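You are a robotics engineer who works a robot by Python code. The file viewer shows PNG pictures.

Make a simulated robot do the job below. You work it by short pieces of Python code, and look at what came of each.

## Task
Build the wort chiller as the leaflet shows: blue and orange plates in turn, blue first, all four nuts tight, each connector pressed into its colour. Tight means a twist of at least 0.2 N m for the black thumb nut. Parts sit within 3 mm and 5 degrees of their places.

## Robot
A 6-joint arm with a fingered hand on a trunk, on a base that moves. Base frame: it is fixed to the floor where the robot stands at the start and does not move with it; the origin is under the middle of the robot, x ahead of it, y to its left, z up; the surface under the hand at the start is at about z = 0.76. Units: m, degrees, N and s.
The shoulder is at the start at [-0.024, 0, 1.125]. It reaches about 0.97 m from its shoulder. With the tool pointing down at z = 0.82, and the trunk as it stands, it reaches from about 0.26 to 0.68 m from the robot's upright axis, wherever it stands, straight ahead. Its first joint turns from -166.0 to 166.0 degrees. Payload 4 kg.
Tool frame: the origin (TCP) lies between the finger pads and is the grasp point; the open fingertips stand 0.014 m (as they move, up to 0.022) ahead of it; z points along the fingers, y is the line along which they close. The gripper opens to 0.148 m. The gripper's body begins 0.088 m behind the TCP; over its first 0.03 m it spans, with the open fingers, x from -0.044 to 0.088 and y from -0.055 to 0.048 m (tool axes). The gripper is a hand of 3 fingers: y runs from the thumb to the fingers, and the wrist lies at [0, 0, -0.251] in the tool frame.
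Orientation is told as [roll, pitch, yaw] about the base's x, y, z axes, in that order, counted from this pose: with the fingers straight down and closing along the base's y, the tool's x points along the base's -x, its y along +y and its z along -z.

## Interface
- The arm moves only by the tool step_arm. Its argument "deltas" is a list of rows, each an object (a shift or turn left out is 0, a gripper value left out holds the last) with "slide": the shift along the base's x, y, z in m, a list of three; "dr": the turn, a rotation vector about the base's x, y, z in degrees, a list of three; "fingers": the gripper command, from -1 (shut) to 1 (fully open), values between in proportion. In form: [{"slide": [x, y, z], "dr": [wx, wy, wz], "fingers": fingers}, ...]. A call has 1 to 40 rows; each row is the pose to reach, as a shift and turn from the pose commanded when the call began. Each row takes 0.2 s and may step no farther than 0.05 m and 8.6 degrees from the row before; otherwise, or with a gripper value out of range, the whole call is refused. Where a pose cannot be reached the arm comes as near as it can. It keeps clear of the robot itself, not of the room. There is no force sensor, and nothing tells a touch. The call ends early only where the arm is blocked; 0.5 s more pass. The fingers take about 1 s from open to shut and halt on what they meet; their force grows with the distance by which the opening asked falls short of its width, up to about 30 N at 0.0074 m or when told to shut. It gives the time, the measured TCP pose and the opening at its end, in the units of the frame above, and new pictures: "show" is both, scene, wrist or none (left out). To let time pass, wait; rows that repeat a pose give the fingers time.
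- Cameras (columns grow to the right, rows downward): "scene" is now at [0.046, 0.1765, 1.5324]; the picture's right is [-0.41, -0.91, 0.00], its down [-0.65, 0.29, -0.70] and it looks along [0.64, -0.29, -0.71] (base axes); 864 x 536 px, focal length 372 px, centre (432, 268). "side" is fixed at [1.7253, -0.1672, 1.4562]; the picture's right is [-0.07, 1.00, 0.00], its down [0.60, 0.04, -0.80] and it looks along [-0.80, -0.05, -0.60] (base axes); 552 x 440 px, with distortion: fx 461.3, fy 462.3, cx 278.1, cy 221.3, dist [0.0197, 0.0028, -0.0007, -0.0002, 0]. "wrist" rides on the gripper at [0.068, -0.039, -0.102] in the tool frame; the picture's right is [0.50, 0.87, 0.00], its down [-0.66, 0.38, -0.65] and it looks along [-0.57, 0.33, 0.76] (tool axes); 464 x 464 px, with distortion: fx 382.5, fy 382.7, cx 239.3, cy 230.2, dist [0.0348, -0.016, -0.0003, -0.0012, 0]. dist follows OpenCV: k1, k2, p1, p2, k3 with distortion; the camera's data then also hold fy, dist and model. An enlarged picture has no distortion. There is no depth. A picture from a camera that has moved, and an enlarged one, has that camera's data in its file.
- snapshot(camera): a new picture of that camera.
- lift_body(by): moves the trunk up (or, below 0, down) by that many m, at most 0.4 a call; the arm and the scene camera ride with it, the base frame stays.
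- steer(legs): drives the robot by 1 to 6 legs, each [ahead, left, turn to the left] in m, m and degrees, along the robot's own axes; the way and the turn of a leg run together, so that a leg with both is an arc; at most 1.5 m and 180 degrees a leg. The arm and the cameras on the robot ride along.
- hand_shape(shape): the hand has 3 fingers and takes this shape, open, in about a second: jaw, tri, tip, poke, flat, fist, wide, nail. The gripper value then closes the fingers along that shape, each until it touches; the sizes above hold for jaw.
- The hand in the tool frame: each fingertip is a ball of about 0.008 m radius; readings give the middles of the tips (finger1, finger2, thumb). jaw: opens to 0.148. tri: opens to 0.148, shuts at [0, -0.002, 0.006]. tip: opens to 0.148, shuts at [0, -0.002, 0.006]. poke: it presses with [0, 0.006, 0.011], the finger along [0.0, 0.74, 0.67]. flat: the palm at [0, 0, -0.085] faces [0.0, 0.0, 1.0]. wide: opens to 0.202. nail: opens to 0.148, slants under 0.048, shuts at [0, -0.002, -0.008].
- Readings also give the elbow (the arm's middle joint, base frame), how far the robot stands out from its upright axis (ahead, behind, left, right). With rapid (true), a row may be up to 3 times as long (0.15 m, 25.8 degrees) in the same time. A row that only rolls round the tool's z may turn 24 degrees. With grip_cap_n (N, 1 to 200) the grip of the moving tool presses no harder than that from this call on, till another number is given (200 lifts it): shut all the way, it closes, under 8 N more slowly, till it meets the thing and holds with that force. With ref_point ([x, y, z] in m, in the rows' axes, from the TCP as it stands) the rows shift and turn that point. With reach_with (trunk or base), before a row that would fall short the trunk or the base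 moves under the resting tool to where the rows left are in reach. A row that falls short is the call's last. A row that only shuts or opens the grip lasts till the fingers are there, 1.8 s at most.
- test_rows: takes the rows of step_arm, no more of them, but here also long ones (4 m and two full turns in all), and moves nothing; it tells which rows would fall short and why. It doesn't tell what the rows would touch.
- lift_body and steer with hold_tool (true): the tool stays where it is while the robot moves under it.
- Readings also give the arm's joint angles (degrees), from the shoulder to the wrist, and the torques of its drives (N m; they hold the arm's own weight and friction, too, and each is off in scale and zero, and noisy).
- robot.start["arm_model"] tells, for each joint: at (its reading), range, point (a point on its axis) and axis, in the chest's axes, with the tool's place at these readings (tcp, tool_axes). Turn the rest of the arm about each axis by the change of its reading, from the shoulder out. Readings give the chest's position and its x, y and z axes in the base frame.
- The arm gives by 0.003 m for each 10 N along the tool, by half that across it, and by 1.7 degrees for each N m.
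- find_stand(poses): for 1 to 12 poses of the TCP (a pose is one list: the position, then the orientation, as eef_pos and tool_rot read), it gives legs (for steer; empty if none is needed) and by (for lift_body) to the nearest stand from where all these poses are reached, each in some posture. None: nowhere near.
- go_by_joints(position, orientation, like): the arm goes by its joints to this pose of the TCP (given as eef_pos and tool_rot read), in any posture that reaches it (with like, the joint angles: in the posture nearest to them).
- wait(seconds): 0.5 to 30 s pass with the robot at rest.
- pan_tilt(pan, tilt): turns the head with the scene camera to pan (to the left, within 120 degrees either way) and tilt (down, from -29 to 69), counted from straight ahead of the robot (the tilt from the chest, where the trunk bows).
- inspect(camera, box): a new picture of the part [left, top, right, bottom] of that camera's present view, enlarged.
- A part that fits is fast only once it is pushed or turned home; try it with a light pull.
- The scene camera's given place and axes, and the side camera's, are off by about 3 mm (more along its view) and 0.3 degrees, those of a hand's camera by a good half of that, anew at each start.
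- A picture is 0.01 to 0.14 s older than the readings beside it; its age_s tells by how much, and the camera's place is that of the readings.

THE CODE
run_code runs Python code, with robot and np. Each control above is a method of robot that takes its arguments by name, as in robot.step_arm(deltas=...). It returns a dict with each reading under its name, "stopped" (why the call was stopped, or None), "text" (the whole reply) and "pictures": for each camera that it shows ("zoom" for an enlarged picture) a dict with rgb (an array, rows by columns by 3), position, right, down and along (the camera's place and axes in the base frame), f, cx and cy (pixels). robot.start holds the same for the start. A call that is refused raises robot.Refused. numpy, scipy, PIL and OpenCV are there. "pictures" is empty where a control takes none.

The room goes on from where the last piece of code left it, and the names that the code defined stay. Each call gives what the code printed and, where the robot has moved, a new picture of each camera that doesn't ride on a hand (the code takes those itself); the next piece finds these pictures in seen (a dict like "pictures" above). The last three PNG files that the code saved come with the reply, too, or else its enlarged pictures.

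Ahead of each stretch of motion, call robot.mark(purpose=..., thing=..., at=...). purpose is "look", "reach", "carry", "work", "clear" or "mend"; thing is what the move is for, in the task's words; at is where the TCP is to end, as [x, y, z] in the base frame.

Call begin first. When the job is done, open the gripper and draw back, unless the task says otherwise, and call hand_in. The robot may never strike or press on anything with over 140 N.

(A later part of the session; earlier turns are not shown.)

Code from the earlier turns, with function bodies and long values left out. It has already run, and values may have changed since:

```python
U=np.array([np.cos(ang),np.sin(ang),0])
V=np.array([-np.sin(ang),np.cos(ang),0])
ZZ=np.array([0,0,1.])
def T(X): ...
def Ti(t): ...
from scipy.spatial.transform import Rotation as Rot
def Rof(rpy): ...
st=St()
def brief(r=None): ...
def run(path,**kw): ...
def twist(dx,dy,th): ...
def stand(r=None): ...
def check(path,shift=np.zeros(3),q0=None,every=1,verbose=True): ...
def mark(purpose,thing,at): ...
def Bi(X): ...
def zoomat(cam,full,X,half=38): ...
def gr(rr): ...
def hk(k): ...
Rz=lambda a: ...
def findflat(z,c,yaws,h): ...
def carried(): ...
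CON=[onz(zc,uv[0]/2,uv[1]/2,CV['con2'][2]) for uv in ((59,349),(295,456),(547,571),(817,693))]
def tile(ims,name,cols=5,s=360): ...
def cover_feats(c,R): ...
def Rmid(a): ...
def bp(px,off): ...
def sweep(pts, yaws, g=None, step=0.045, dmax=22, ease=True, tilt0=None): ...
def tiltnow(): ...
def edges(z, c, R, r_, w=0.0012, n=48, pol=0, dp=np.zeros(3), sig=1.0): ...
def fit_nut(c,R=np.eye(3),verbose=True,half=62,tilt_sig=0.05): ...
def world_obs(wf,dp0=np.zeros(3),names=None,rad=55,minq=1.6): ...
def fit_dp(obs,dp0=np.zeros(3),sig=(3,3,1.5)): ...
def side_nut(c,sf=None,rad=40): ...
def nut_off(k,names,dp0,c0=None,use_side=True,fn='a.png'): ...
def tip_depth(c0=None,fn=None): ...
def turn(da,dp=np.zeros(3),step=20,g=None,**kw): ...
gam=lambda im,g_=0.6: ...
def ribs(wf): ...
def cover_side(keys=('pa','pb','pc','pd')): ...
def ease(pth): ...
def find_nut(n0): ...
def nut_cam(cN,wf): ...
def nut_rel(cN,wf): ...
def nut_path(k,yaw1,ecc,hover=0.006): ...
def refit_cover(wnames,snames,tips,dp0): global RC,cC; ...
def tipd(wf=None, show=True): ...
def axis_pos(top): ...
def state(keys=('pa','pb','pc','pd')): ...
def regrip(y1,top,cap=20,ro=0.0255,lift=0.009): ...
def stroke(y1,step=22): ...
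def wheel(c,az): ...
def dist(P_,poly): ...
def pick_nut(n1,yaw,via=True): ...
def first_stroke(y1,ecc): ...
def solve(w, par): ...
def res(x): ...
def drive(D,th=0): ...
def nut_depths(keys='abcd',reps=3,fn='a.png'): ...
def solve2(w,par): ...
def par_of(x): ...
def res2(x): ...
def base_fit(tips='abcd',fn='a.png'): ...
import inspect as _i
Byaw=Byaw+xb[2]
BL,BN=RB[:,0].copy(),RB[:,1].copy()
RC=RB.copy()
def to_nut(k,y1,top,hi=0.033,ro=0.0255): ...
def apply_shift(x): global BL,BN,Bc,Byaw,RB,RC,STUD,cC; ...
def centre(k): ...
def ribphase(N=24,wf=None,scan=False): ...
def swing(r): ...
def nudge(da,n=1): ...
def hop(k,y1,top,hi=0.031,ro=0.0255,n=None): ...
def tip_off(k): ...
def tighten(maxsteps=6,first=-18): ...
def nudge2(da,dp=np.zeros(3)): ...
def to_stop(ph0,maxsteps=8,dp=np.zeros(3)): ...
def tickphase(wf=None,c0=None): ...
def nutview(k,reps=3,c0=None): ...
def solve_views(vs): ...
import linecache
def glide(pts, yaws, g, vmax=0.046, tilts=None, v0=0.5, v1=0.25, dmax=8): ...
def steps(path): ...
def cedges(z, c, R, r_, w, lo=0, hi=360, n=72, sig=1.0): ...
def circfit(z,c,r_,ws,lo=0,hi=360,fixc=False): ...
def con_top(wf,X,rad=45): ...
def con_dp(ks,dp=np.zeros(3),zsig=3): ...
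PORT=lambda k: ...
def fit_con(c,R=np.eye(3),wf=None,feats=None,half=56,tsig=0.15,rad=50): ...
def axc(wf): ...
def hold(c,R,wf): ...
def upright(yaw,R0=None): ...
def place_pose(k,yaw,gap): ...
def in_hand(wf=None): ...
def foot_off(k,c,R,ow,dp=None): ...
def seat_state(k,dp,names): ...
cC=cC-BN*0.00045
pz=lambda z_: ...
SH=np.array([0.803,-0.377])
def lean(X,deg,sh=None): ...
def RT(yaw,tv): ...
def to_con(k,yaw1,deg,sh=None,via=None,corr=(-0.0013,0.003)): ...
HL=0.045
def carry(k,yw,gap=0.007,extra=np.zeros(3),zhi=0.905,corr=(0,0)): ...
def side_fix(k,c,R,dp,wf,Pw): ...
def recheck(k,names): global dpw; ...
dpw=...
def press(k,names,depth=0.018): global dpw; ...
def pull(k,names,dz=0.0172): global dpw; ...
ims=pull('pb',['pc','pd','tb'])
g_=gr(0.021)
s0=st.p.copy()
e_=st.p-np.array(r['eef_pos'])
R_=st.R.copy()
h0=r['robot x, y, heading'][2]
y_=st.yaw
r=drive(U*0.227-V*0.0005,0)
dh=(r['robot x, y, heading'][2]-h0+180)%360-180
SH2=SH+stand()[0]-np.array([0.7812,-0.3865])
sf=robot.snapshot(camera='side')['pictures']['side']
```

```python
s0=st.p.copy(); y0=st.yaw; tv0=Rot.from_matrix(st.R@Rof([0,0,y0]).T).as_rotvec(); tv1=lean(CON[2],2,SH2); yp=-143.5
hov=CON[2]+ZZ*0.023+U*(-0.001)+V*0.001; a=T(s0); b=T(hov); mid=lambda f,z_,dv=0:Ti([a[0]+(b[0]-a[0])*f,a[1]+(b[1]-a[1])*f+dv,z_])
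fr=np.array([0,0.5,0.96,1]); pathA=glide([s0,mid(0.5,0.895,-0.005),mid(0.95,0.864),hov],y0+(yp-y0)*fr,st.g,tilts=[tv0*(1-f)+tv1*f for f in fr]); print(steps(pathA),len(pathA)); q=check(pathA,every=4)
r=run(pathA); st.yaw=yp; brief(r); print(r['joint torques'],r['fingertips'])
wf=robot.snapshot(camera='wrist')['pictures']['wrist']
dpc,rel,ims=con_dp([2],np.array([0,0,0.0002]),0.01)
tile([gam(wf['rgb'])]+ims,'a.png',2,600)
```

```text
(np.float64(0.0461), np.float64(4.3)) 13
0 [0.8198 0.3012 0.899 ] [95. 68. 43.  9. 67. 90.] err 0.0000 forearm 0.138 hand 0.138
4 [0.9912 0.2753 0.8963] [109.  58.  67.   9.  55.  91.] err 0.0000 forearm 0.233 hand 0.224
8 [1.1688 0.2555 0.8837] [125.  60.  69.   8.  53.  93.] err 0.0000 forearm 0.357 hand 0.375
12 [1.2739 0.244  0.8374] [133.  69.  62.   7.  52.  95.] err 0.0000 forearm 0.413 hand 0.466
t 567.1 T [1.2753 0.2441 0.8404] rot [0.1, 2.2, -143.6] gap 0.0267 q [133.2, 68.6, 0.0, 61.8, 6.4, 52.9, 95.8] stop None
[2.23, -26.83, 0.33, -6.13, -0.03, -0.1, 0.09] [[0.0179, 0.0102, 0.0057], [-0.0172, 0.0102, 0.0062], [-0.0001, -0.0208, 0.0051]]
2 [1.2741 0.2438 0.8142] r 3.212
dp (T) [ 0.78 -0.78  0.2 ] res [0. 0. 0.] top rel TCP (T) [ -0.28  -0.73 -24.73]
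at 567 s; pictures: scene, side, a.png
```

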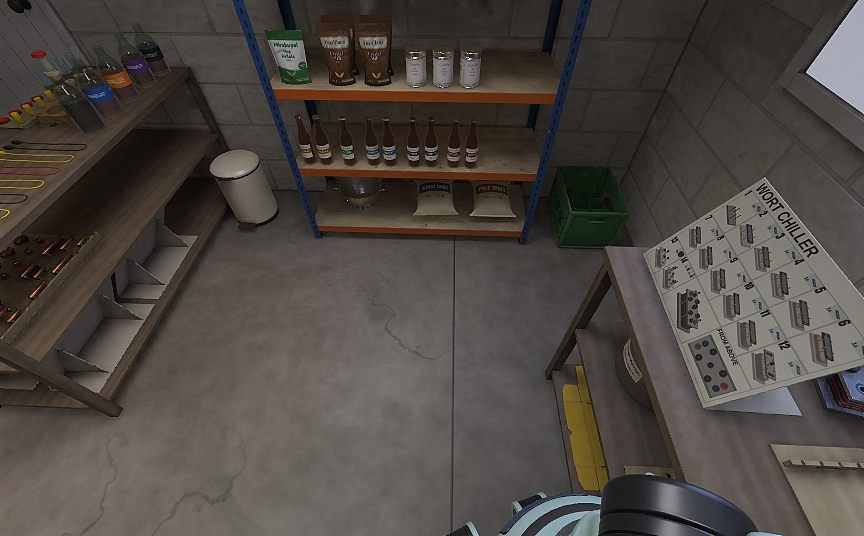

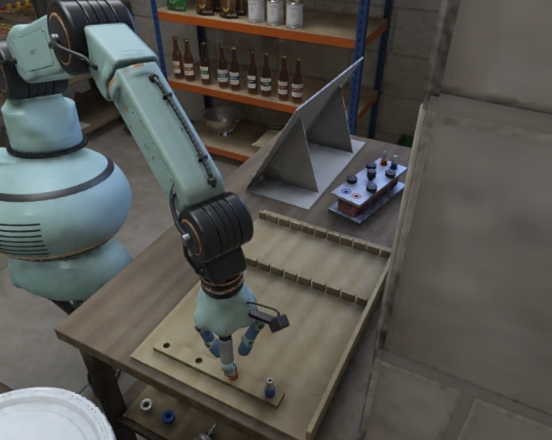

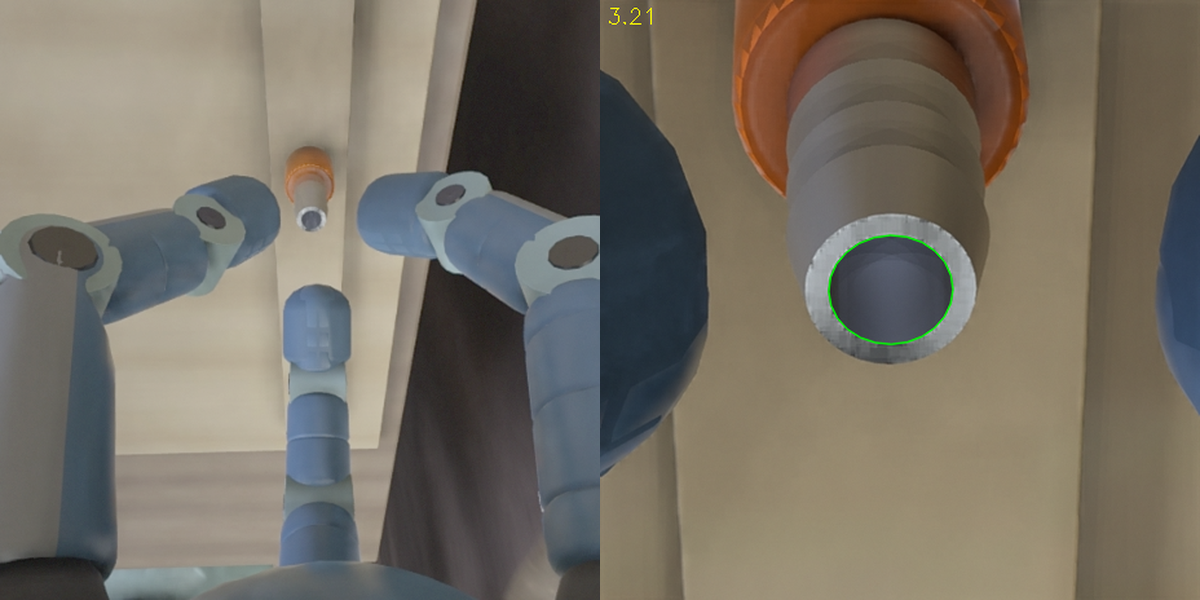

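```python
def pick(k,rel,name,port):
    global dpc
    pg=st.p+np.r_[rel[:2],rel[2]-0.022+0.0035]-(st.R[:,2]*0.0057)*np.array([1,1,0])
    r=run([(pg+ZZ*0.028,st.R,st.g),(pg+ZZ*0.008,st.R,st.g),(pg,st.R,st.g)]); brief(r); print(r['joint torques'])
    dpc,rel,ims=con_dp([k],dpc,0.01); e=rel-np.r_[(st.R[:,2]*0.0057)[:2],0.0186]
    if np.linalg.norm(e)>0.0035: print('off',e); return None
    pg=st.p+e*0.85; r=run([(pg,st.R,st.g)]*int(np.linalg.norm(e)>0.001)+[(pg,st.R,-1)],grip_cap_n=14); print('shut',r['finger_gap'],swing(r),r['fingertips'],r['joint torques'])
    mark('carry',name,PORT(port)+ZZ*0.02)
    r=run([(pg+ZZ*0.005,st.R,-1),(pg+ZZ*0.013,st.R,-1),(pg+ZZ*0.022,st.R,-1)]); brief(r); print(swing(r),r['fingertips'],r['joint torques'])
    wf=robot.snapshot(camera='wrist')['pictures']['wrist']
    c,R,im,wf=fit_con(axc(wf)+ZZ*0.019); c,R,im,wf=fit_con(c,R); hold(c,R,wf); return [gam(wf['rgb']),im]
ims=pick(2,rel,'orange connector','pd')
if ims: tile(ims,'a.png',2,800)
yw=Byaw-60; print(np.degrees(upright(yw)[1]),np.degrees(lean(PORT('pd'),2,SH2)))
```

```text
t 568.1 T [1.2741 0.2435 0.7975] rot [0.1, 2.2, -143.5] gap 0.0267 q [132.7, 72.9, 0.0, 60.6, 6.7, 49.9, 95.8] stop None
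[2.72, -27.29, 0.58, -5.29, -0.01, -0.15, 0.08]
2 [1.2755 0.2427 0.8142] r 3.244
dp (T) [-0.65  0.31  0.2 ] res [-0. -0.  0.] top rel TCP (T) [ 0.94 -1.2  17.43]
shut 0.0149 (array([-5., -0., -1.]), array([12.8, 12.7, 14.1])) [[0.0116, 0.0053, 0.0048], [-0.011, 0.0064, 0.0052], [-0.0003, -0.0141, 0.0049]] [2.22, -26.42, 0.17, -5.9, 0.02, -0.15, -0.01]
t 570.4 T [1.2756 0.2405 0.8168] rot [0.1, 2.2, -143.6] gap 0.0151 q [133.1, 70.3, 0.0, 62.4, 6.6, 50.7, 95.5] stop None
(array([-5., -0., -1.]), array([12.8, 12.7, 14.1])) [[0.0116, 0.0053, 0.0048], [-0.011, 0.0064, 0.0052], [-0.0003, -0.0141, 0.0049]] [2.57, -26.26, 0.1, -6.24, -0.02, -0.01, 0.12]
connector: inliers 147 / 168 lean (l,n) deg [-0.4  0.2] top in tool [  2.18  -0.29 -20.98] foot in tool [ 0.38 -0.02 23.98]
connector: inliers 146 / 167 lean (l,n) deg [-0.3  0.3] top in tool [  2.23  -0.32 -21.03] foot in tool [ 0.32 -0.13 23.93]
[ 2.4325 -0.0608  0.    ] [ 1.9987  0.0716 -0.    ]
at 570 s; pictures: scene, side, a.png
```

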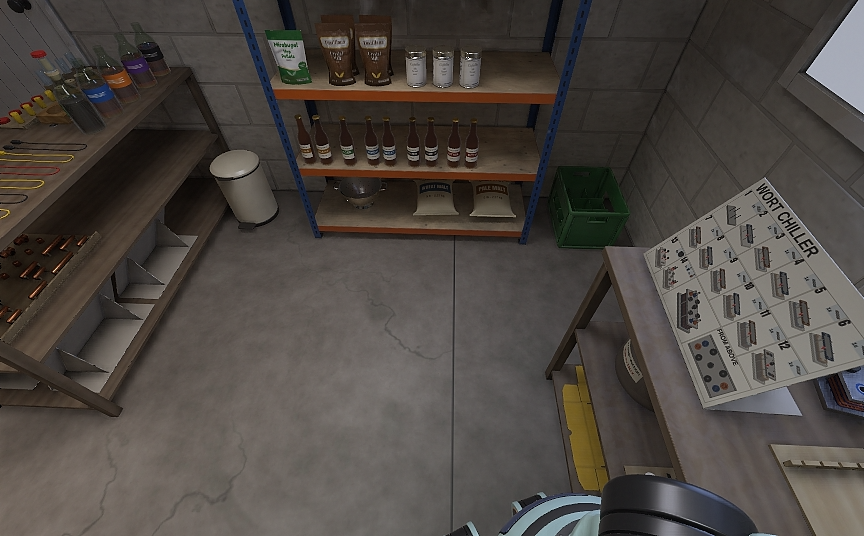

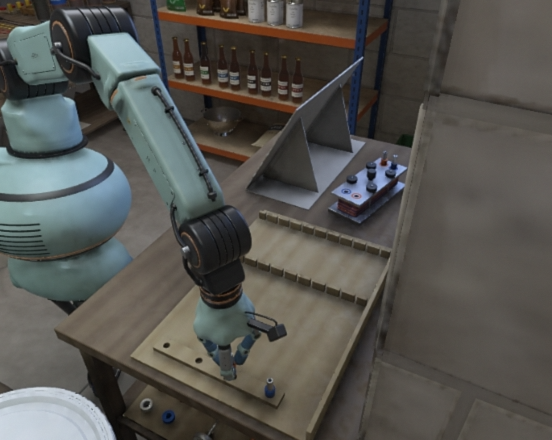

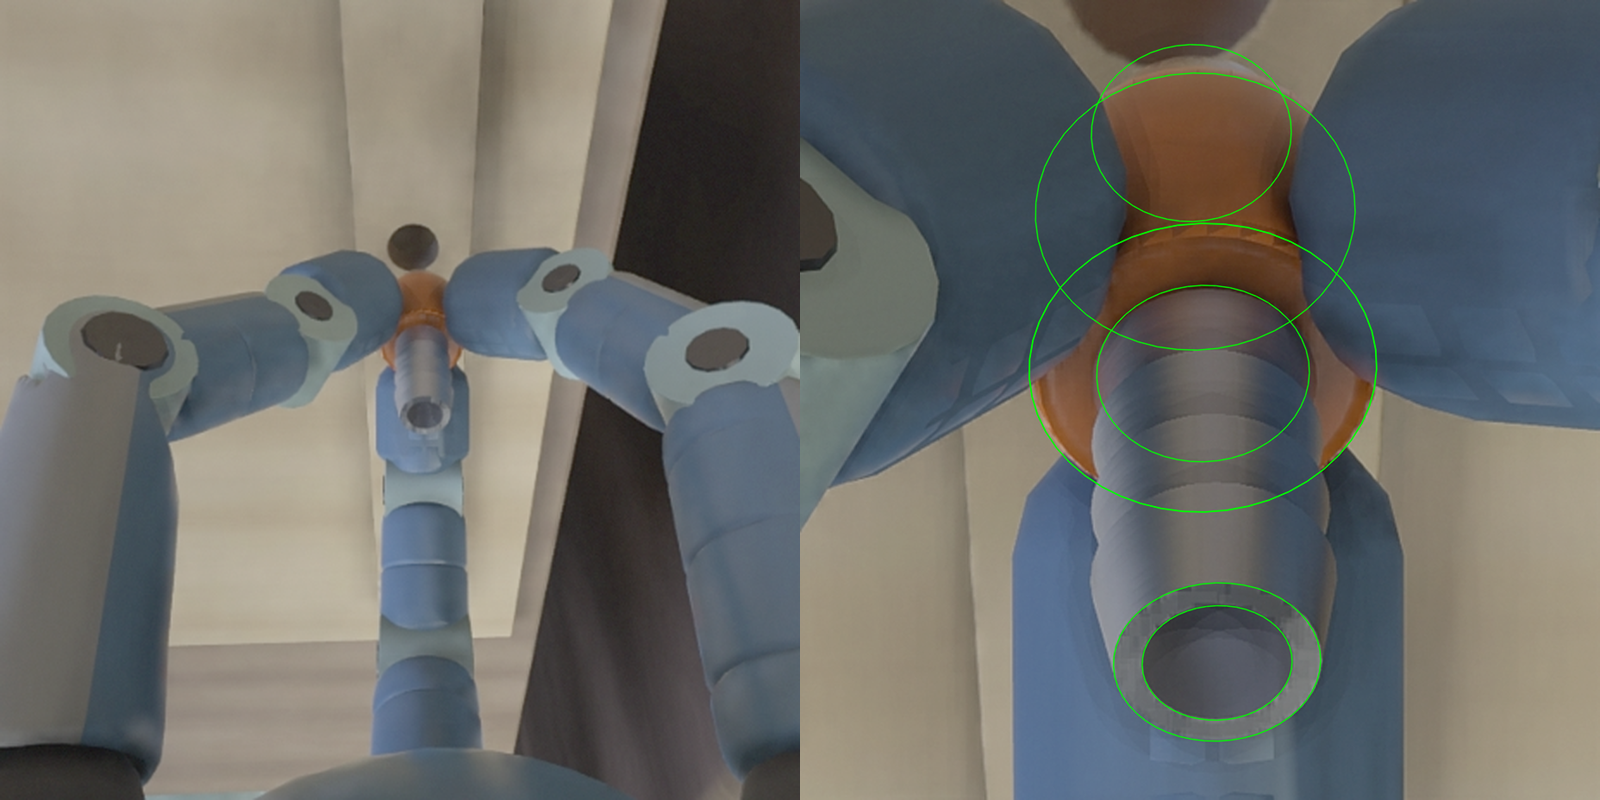

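```python
pathB,pe=carry('pd',yw,zhi=0.888,corr=(0,0.0008)); pathB=[(p_-ZZ*0.001*(i+1)/len(pathB),R_,g__) for i,(p_,R_,g__) in enumerate(pathB)]; print(steps(pathB),len(pathB)); q=check(pathB,every=3)
for p_,R_,_ in pathB[-5:]: print(np.round(Bi(p_+R_@(st.ctop-st.cax*HL))*1e3,1))
r=run(pathB); st.yaw=yw; brief(r); print(r['joint torques'],swing(r))
c,R,im,wf=in_hand()
ow,ims=world_obs(wf,np.zeros(3),names=['pc','pd','ta','tb','tc','td'],rad=70)
off,dpw,Pw=foot_off('pd',c,R,ow,np.array([0,0,-0.0005]))
off2,im2=side_fix('pd',c,R,dpw,wf,Pw)
tile([gam(wf['rgb']),im,im2],'a.png',3,640); tile(ims,'b.png',4,450)
```

```text
(np.float64(0.0463), np.float64(3.8)) 16
0 [1.2681 0.2409 0.8383] [133.  68.  64.   7.  52.  95.] err 0.0000 forearm 0.412 hand 0.460
3 [1.1649 0.2298 0.8758] [125.  57.  77.   9.  48.  92.] err 0.0000 forearm 0.353 hand 0.364
6 [1.0379 0.2291 0.8834] [113.  53.  82.  10.  46.  91.] err 0.0000 forearm 0.252 hand 0.244
9 [0.9145 0.2423 0.887 ] [102.  55.  75.  10.  50.  92.] err 0.0000 forearm 0.163 hand 0.144
12 [0.7913 0.2535 0.8827] [91. 61. 60.  9. 57. 94.] err 0.0000 forearm 0.104 hand 0.087
15 [0.7334 0.2649 0.8536] [87. 70. 45.  8. 63. 96.] err 0.0000 forearm 0.071 hand 0.093
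[188.3  24.2  88.1]
[147.5  17.5  84.6]
[105.3  14.   79.8]
[89.1 14.2 68.4]
[88.5 14.2 55.6]
t 574.0 T [0.735  0.2637 0.8576] rot [0.0, 2.6, -97.4] gap 0.0151 q [87.1, 69.1, 0.0, 45.8, 7.9, 62.4, 96.2] stop None
[3.34, -28.3, 0.68, -6.12, 0.14, -0.25, 0.01] (array([-5., -0., -1.]), array([12.8, 12.7, 14.1]))
connector: inliers 147 / 163 lean (l,n) deg [ 0.4 -0.8] top in tool [  2.8   -0.84 -21.55] foot in tool [ 1.46 -0.77 23.43]
dp [ 0.3 -1.9 -0.9] {'pd': 12.4, 'tc': 1.0, 'td': 1.5} 
foot - port (l,n,z) mm [ 0.14 -1.31  6.66] port direct vs model [-0.46  0.92  0.  ]
side: port [-1.2 -1.1] q2.2 top [-3.2  0.9] q2.9 along ray 0.50 mm left over px [-0.2 -0.2] J [-3.7  4.4]
foot - port [ 0.43 -1.45  6.09]
at 574 s; pictures: scene, side, a.png, b.png
```

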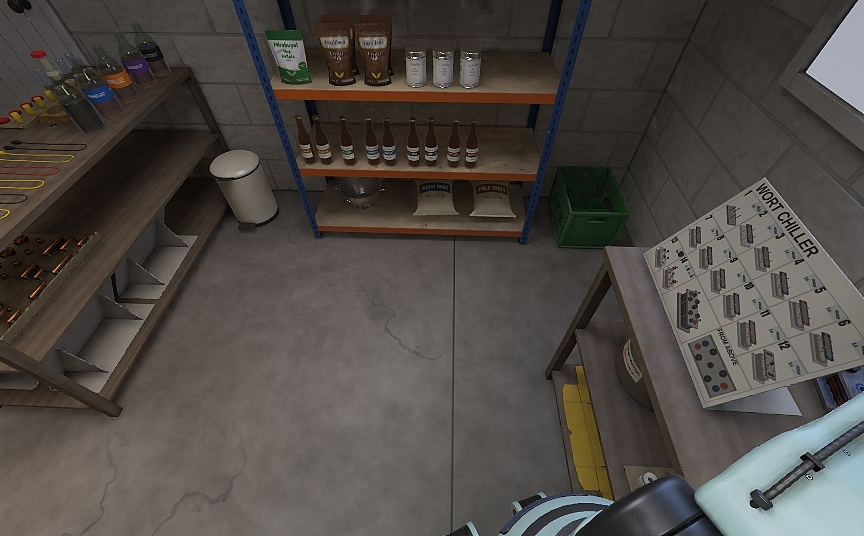

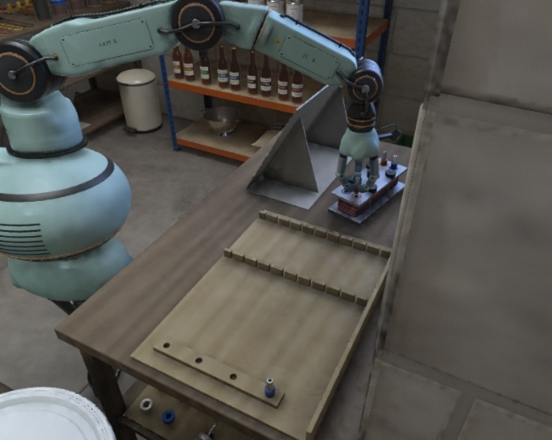

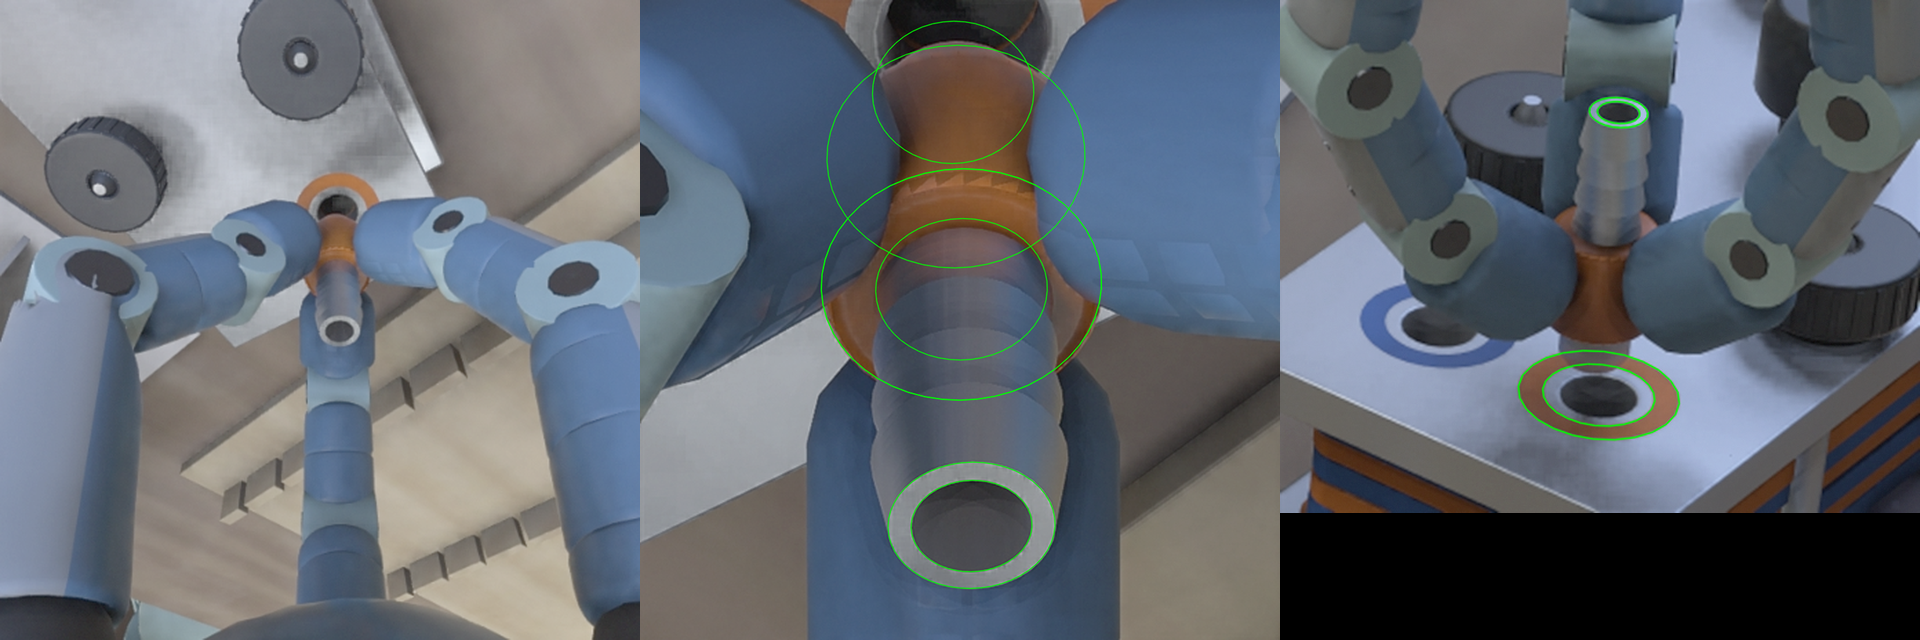

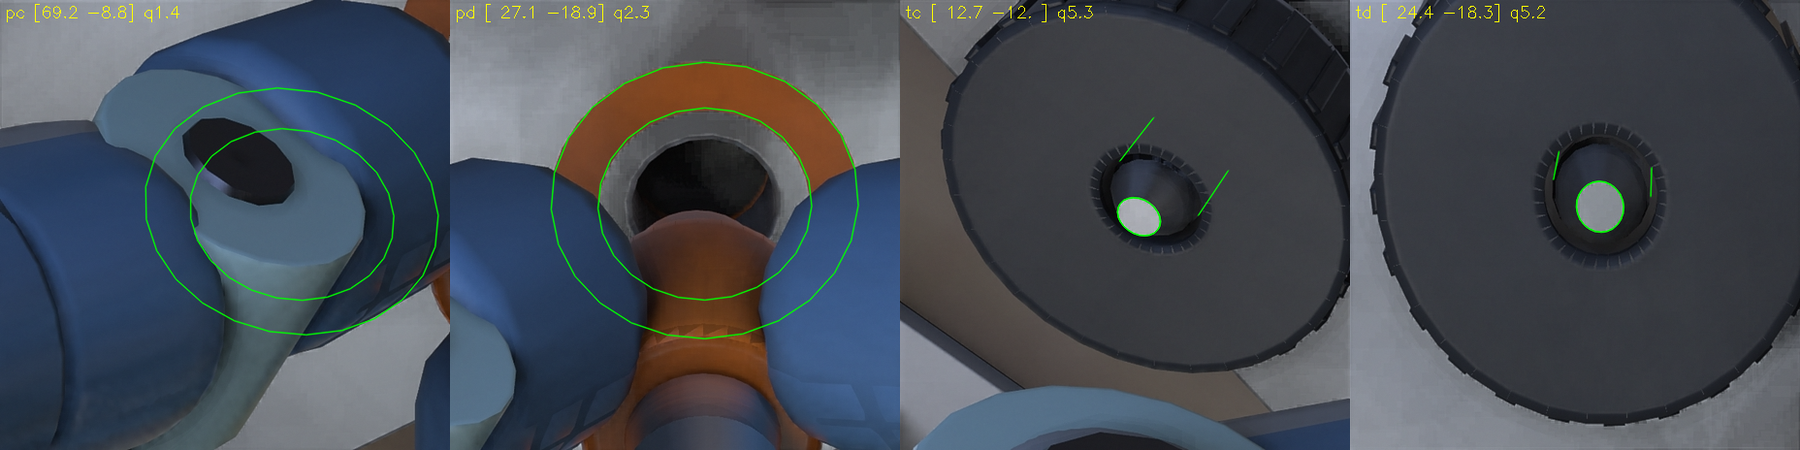

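```python
cC=cC+BN*0.00046-BL*0.0001; RC=Rz(0.3)@RC
p1=st.p-(BL*off2[0]+BN*off2[1])*0.8-ZZ*0.003; mark('carry','orange connector',p1-ZZ*0.012)
r=run([(p1,st.R,-1)]); brief(r); print(r['joint torques'])
off,off2,ims=recheck('pd',['pd','tc','td'])
if np.linalg.norm(off2[:2])<0.0013:
    p1=st.p-(BL*off2[0]+BN*off2[1])*0.7
    r=run([(p1-ZZ*0.004,st.R,-1),(p1-ZZ*0.008,st.R,-1)]); brief(r); print(r['joint torques'],swing(r))
    c,R,dpw,bot,ims2=seat_state('pd',dpw,['pd','tc','td']); ims+=ims2
tile(ims,'a.png',4,480)
```

```text
t 574.5 T [0.7363 0.267  0.8541] rot [0.0, 2.6, -97.4] gap 0.0151 q [87.2, 69.7, 0.0, 45.0, 8.0, 62.5, 96.1] stop None
[3.37, -28.06, 0.29, -6.64, 0.05, -0.11, 0.02]
connector: inliers 145 / 160 lean (l,n) deg [ 0.6 -1.1] top in tool [  2.86  -0.89 -21.71] foot in tool [ 1.82 -0.89 23.28]
dp [ 0.3 -1.4 -0.6] {'pd': 1.2, 'tc': 1.3, 'td': 1.9} 
foot - port (l,n,z) mm [0.06 1.15 3.79] port direct vs model [ 0.  -0.1 -0. ]
side: port [ 0.2 -0.7] q2.1 top [-4.8 -0.1] q2.9 along ray 0.63 mm left over px [-2.6 -2.2] J [-3.7  4.5]
foot - port [0.42 0.97 3.06]
t 575.2 T [0.7351 0.2658 0.8491] rot [0.1, 2.6, -97.3] gap 0.0152 q [87.0, 70.3, 0.0, 44.9, 8.0, 62.0, 96.1] stop None
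[2.79, -24.72, 0.44, -4.96, 0.0, 0.08, 0.02] (array([-5., -0., -1.]), array([12.8, 12.7, 14.1]))
connector: inliers 148 / 162 lean (l,n) deg [ 1.3 -1.9] top in tool [  3.06  -1.13 -22.62] foot in tool [ 2.82 -1.36 22.37]
dp [-1.1 -0.3 -0.7] {'pd': 1.3, 'tc': 0.7, 'td': 0.6} 
body bottom - port [-1.54  0.73  5.91] top [-0.67 -0.53 43.88]
at 575 s; pictures: scene, side, a.png
```

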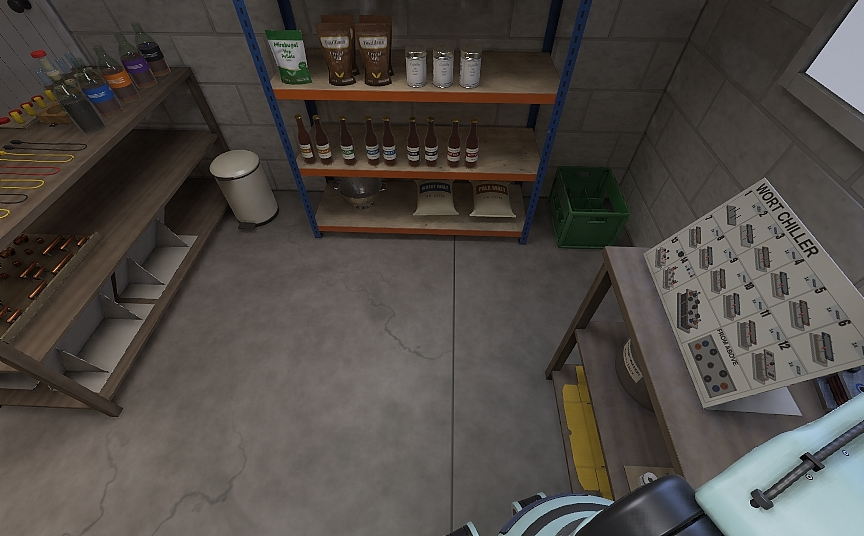

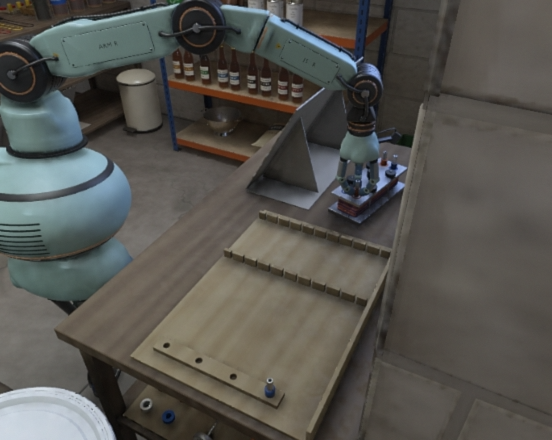

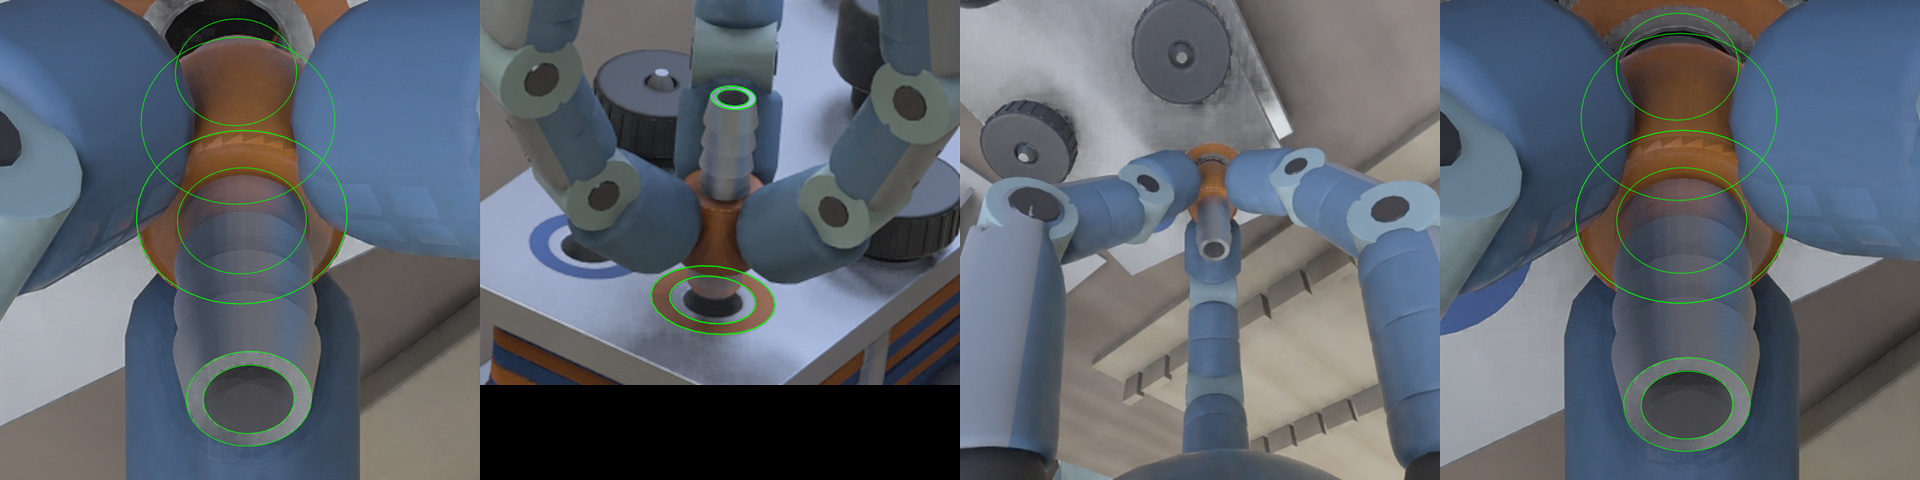

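```python
import inspect as _i
from PIL import Image
sf=robot.snapshot(camera='side')['pictures']['side']; zs=zoomat('side',sf,PORT('pd')+ZZ*0.018,22)
wf=robot.snapshot(camera='wrist')['pictures']['wrist']
Image.fromarray(gam(zs['rgb'],0.7)).save('a.png'); Image.fromarray(gam(wf['rgb'])).resize((928,928)).save('b.png')
```

```text
at 575 s; pictures: a.png, b.png
```

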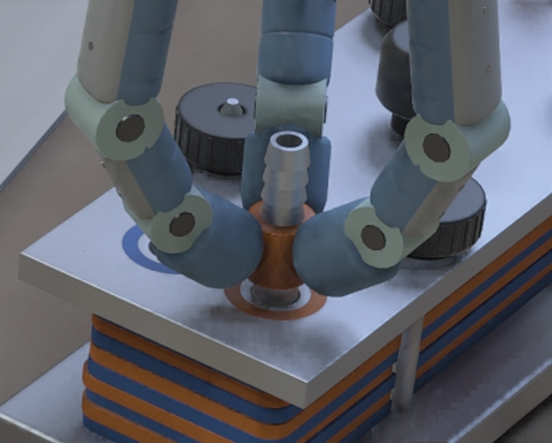

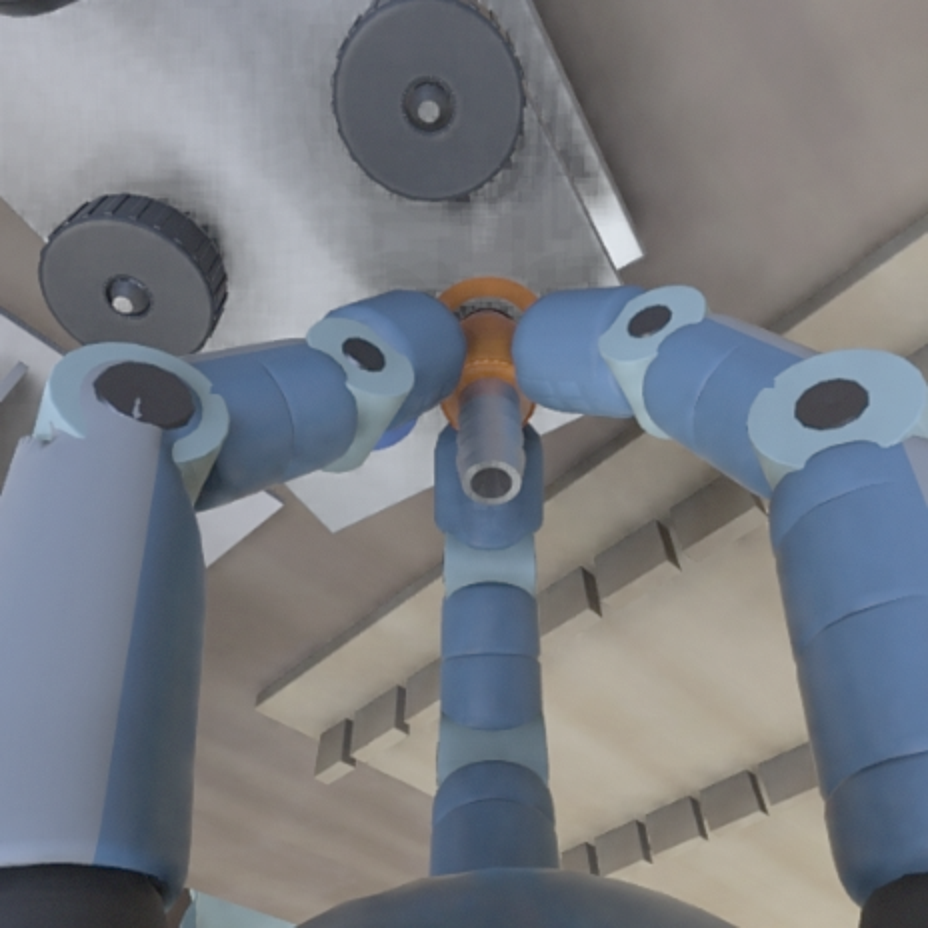

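```python
zs=zoomat('side',sf,PORT('pd')+ZZ*0.004,9)
zw=zoomat('wrist',wf,PORT('pd')-dpw,32)
Image.fromarray(gam(zs['rgb'],0.6)).resize((1104,880),Image.BICUBIC).save('a.png'); Image.fromarray(gam(zw['rgb'],0.7)).resize((800,800),Image.BICUBIC).save('b.png')
print(st.r['joint torques'], st.r['eef_pos'], st.r['fingertips'])
```

```text
[2.79, -24.72, 0.44, -4.96, 0.0, 0.08, 0.02] [0.7805, -0.0425, 0.8491] [[0.0116, 0.0053, 0.0048], [-0.011, 0.0064, 0.0052], [-0.0003, -0.0141, 0.0049]]
at 575 s; pictures: a.png, b.png
```

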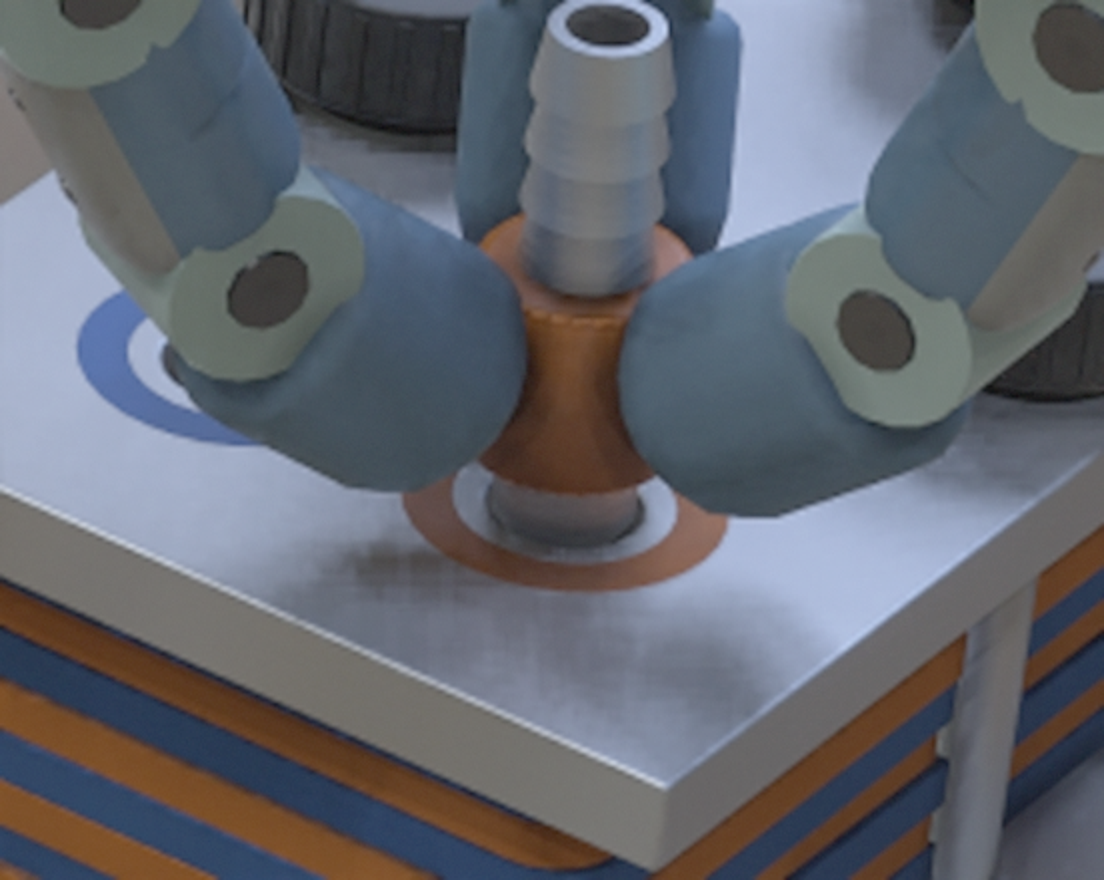

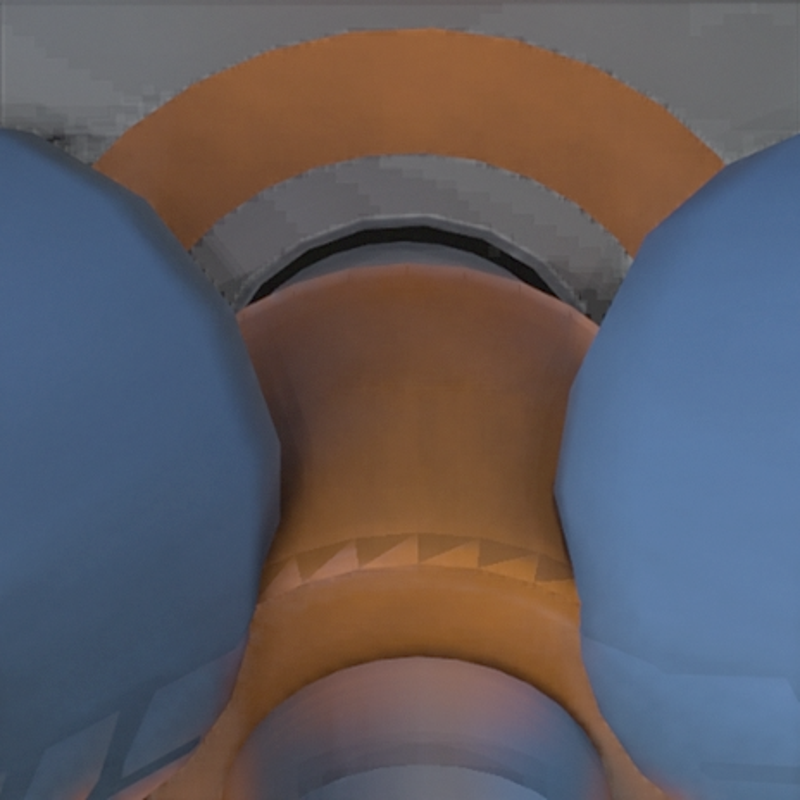

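```python
mark('work','orange connector',st.p-ZZ*0.002)
ims=press('pd',['tc','td'],depth=0.0165)
Image.fromarray(tile(ims) if True else ims[0]).save('a.png')
sf=robot.snapshot(camera='side')['pictures']['side']; zs=zoomat('side',sf,PORT('pd')+ZZ*0.004,9)
Image.fromarray(gam(zs['rgb'],0.6)).resize((1104,880),Image.BICUBIC).save('b.png')
```

```text
t 576.6 T [0.7338 0.2651 0.8412] rot [-0.1, 3.2, -97.2] gap 0.0161 q [86.9, 70.9, 0.0, 45.0, 8.1, 60.8, 96.1] stop None
[1.97, -12.49, 0.47, 1.54, -0.09, 0.26, 0.02] (array([ 1.,  2., -2.]), array([12.6, 12.7, 13.6])) [[0.0108, 0.0064, 0.0043], [-0.0112, 0.006, 0.0042], [-0.0005, -0.0136, 0.0038]] [0.7329 0.2655 0.8261]
connector: inliers 147 / 160 lean (l,n) deg [-0.1  0.2] top in tool [  3.44  -0.41 -23.05] foot in tool [ 0.78 -0.32 21.87]
dp [ 0.1 -1.1 -1.3] {'tc': 1.5, 'td': 1.3} 
body bottom - port [-0.14 -0.1  -1.12] top [-0.22 -0.   36.88]
Traceback (most recent call last):
  File "code235", line 3, in <module>
    Image.fromarray(tile(ims) if True else ims[0]).save('a.png')
                    ~~~~^^^^^
TypeError: tile() missing 1 required positional argument: 'name'
at 577 s; pictures: scene, side, 2699_zoom.png, 2700_zoom.png, 2702_zoom.png
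```

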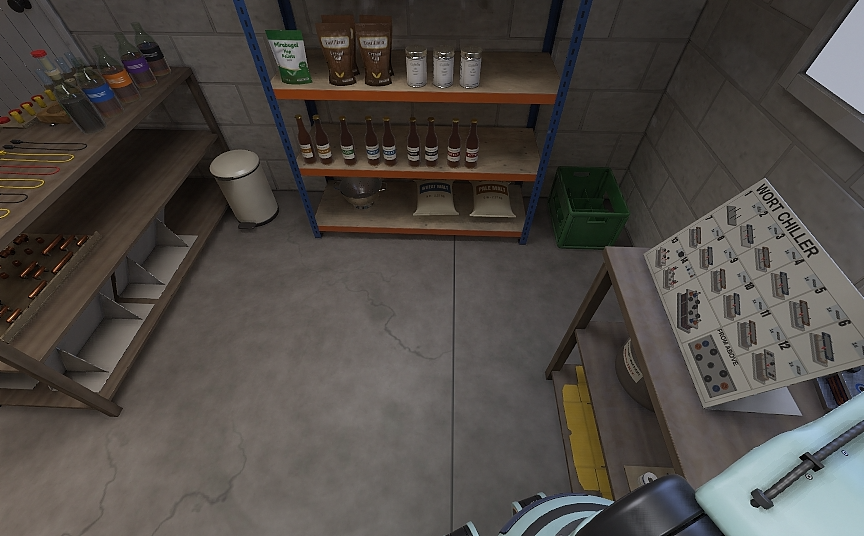

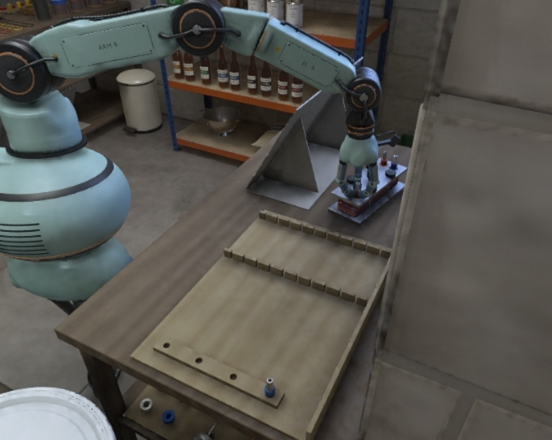

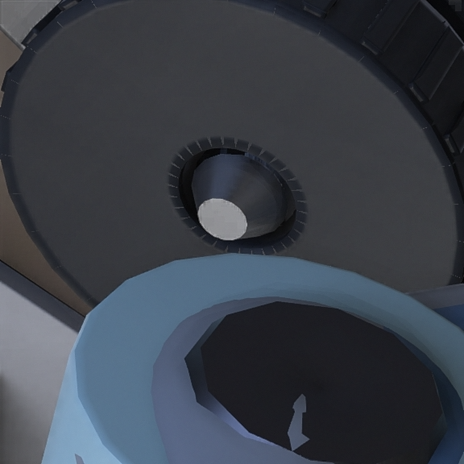

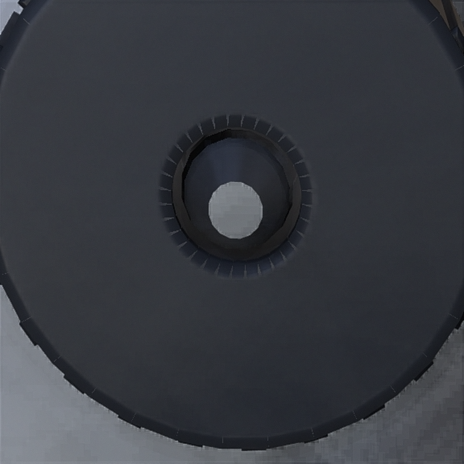

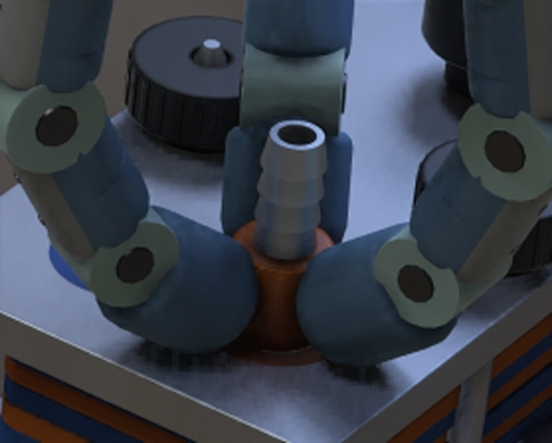

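```python
sf=robot.snapshot(camera='side')['pictures']['side']; zs=zoomat('side',sf,PORT('pd')+ZZ*0.004,9)
Image.fromarray(gam(zs['rgb'],0.5)).resize((1104,880),Image.BICUBIC).save('a.png')
wf=robot.snapshot(camera='wrist')['pictures']['wrist']; zw=zoomat('wrist',wf,PORT('pd')-dpw,40)
Image.fromarray(gam(zw['rgb'],0.6)).resize((800,800),Image.BICUBIC).save('b.png')
```

```text
at 577 s; pictures: a.png, b.png
```

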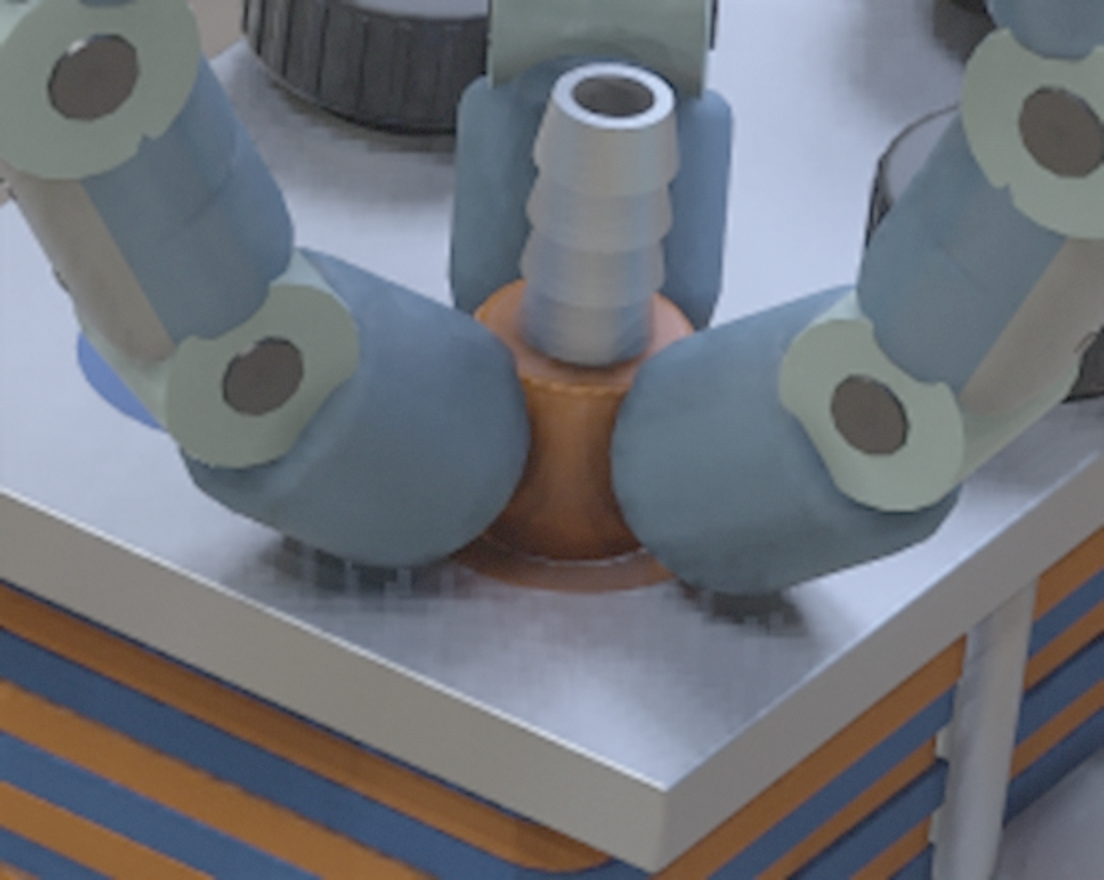

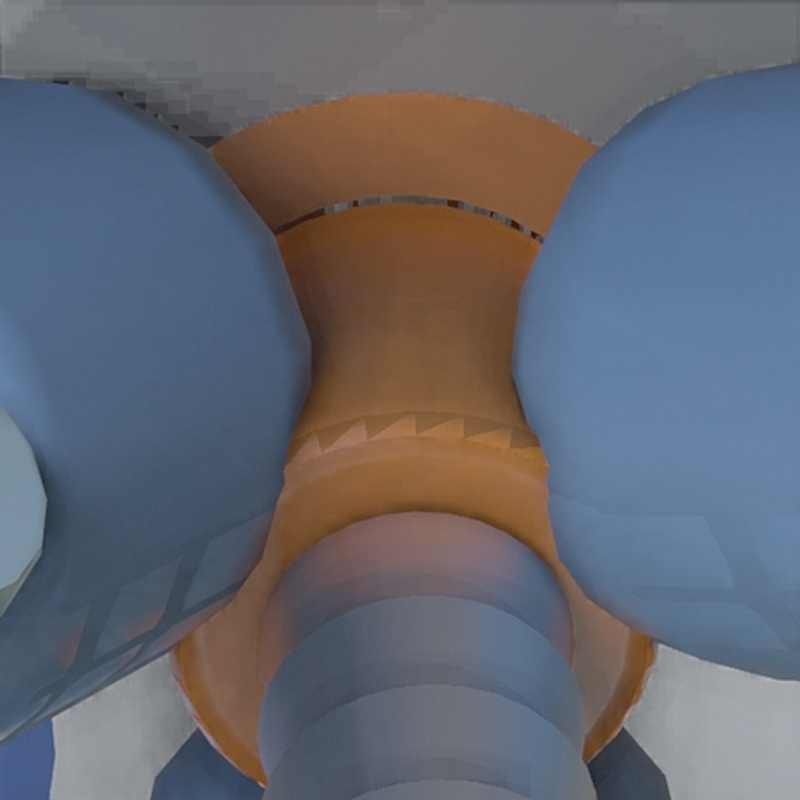

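```python
ims=pull('pd',['tc','td'],dz=0.0172)
wf=robot.snapshot(camera='wrist')['pictures']['wrist']; zw=zoomat('wrist',wf,PORT('pd')-dpw,40)
sf=robot.snapshot(camera='side')['pictures']['side']; zs=zoomat('side',sf,PORT('pd')+ZZ*0.004,9)
tile([gam(zw['rgb'],0.6),gam(zs['rgb'],0.5)],'a.png',2,700)
```

```text
t 577.4 T [0.7354 0.2651 0.8421] rot [0.0, 2.5, -97.4] gap 0.0161 q [87.0, 70.6, 0.0, 45.0, 8.1, 61.7, 96.1] stop None
[5.19, -33.0, 0.34, -8.11, -0.46, 0.4, 0.03] [0.7329 0.2655 0.8433]
connector: inliers 144 / 157 lean (l,n) deg [ 1.1 -1. ] top in tool [  3.06  -0.52 -22.18] foot in tool [ 2.21 -0.85 22.81]
dp [ 1.  -1.1 -0.6] {'tc': 1.1, 'td': 0.8} 
body bottom - port [-0.86  0.29 -0.44] top [-0.15 -0.38 37.55]
at 577 s; pictures: scene, side, a.png
```

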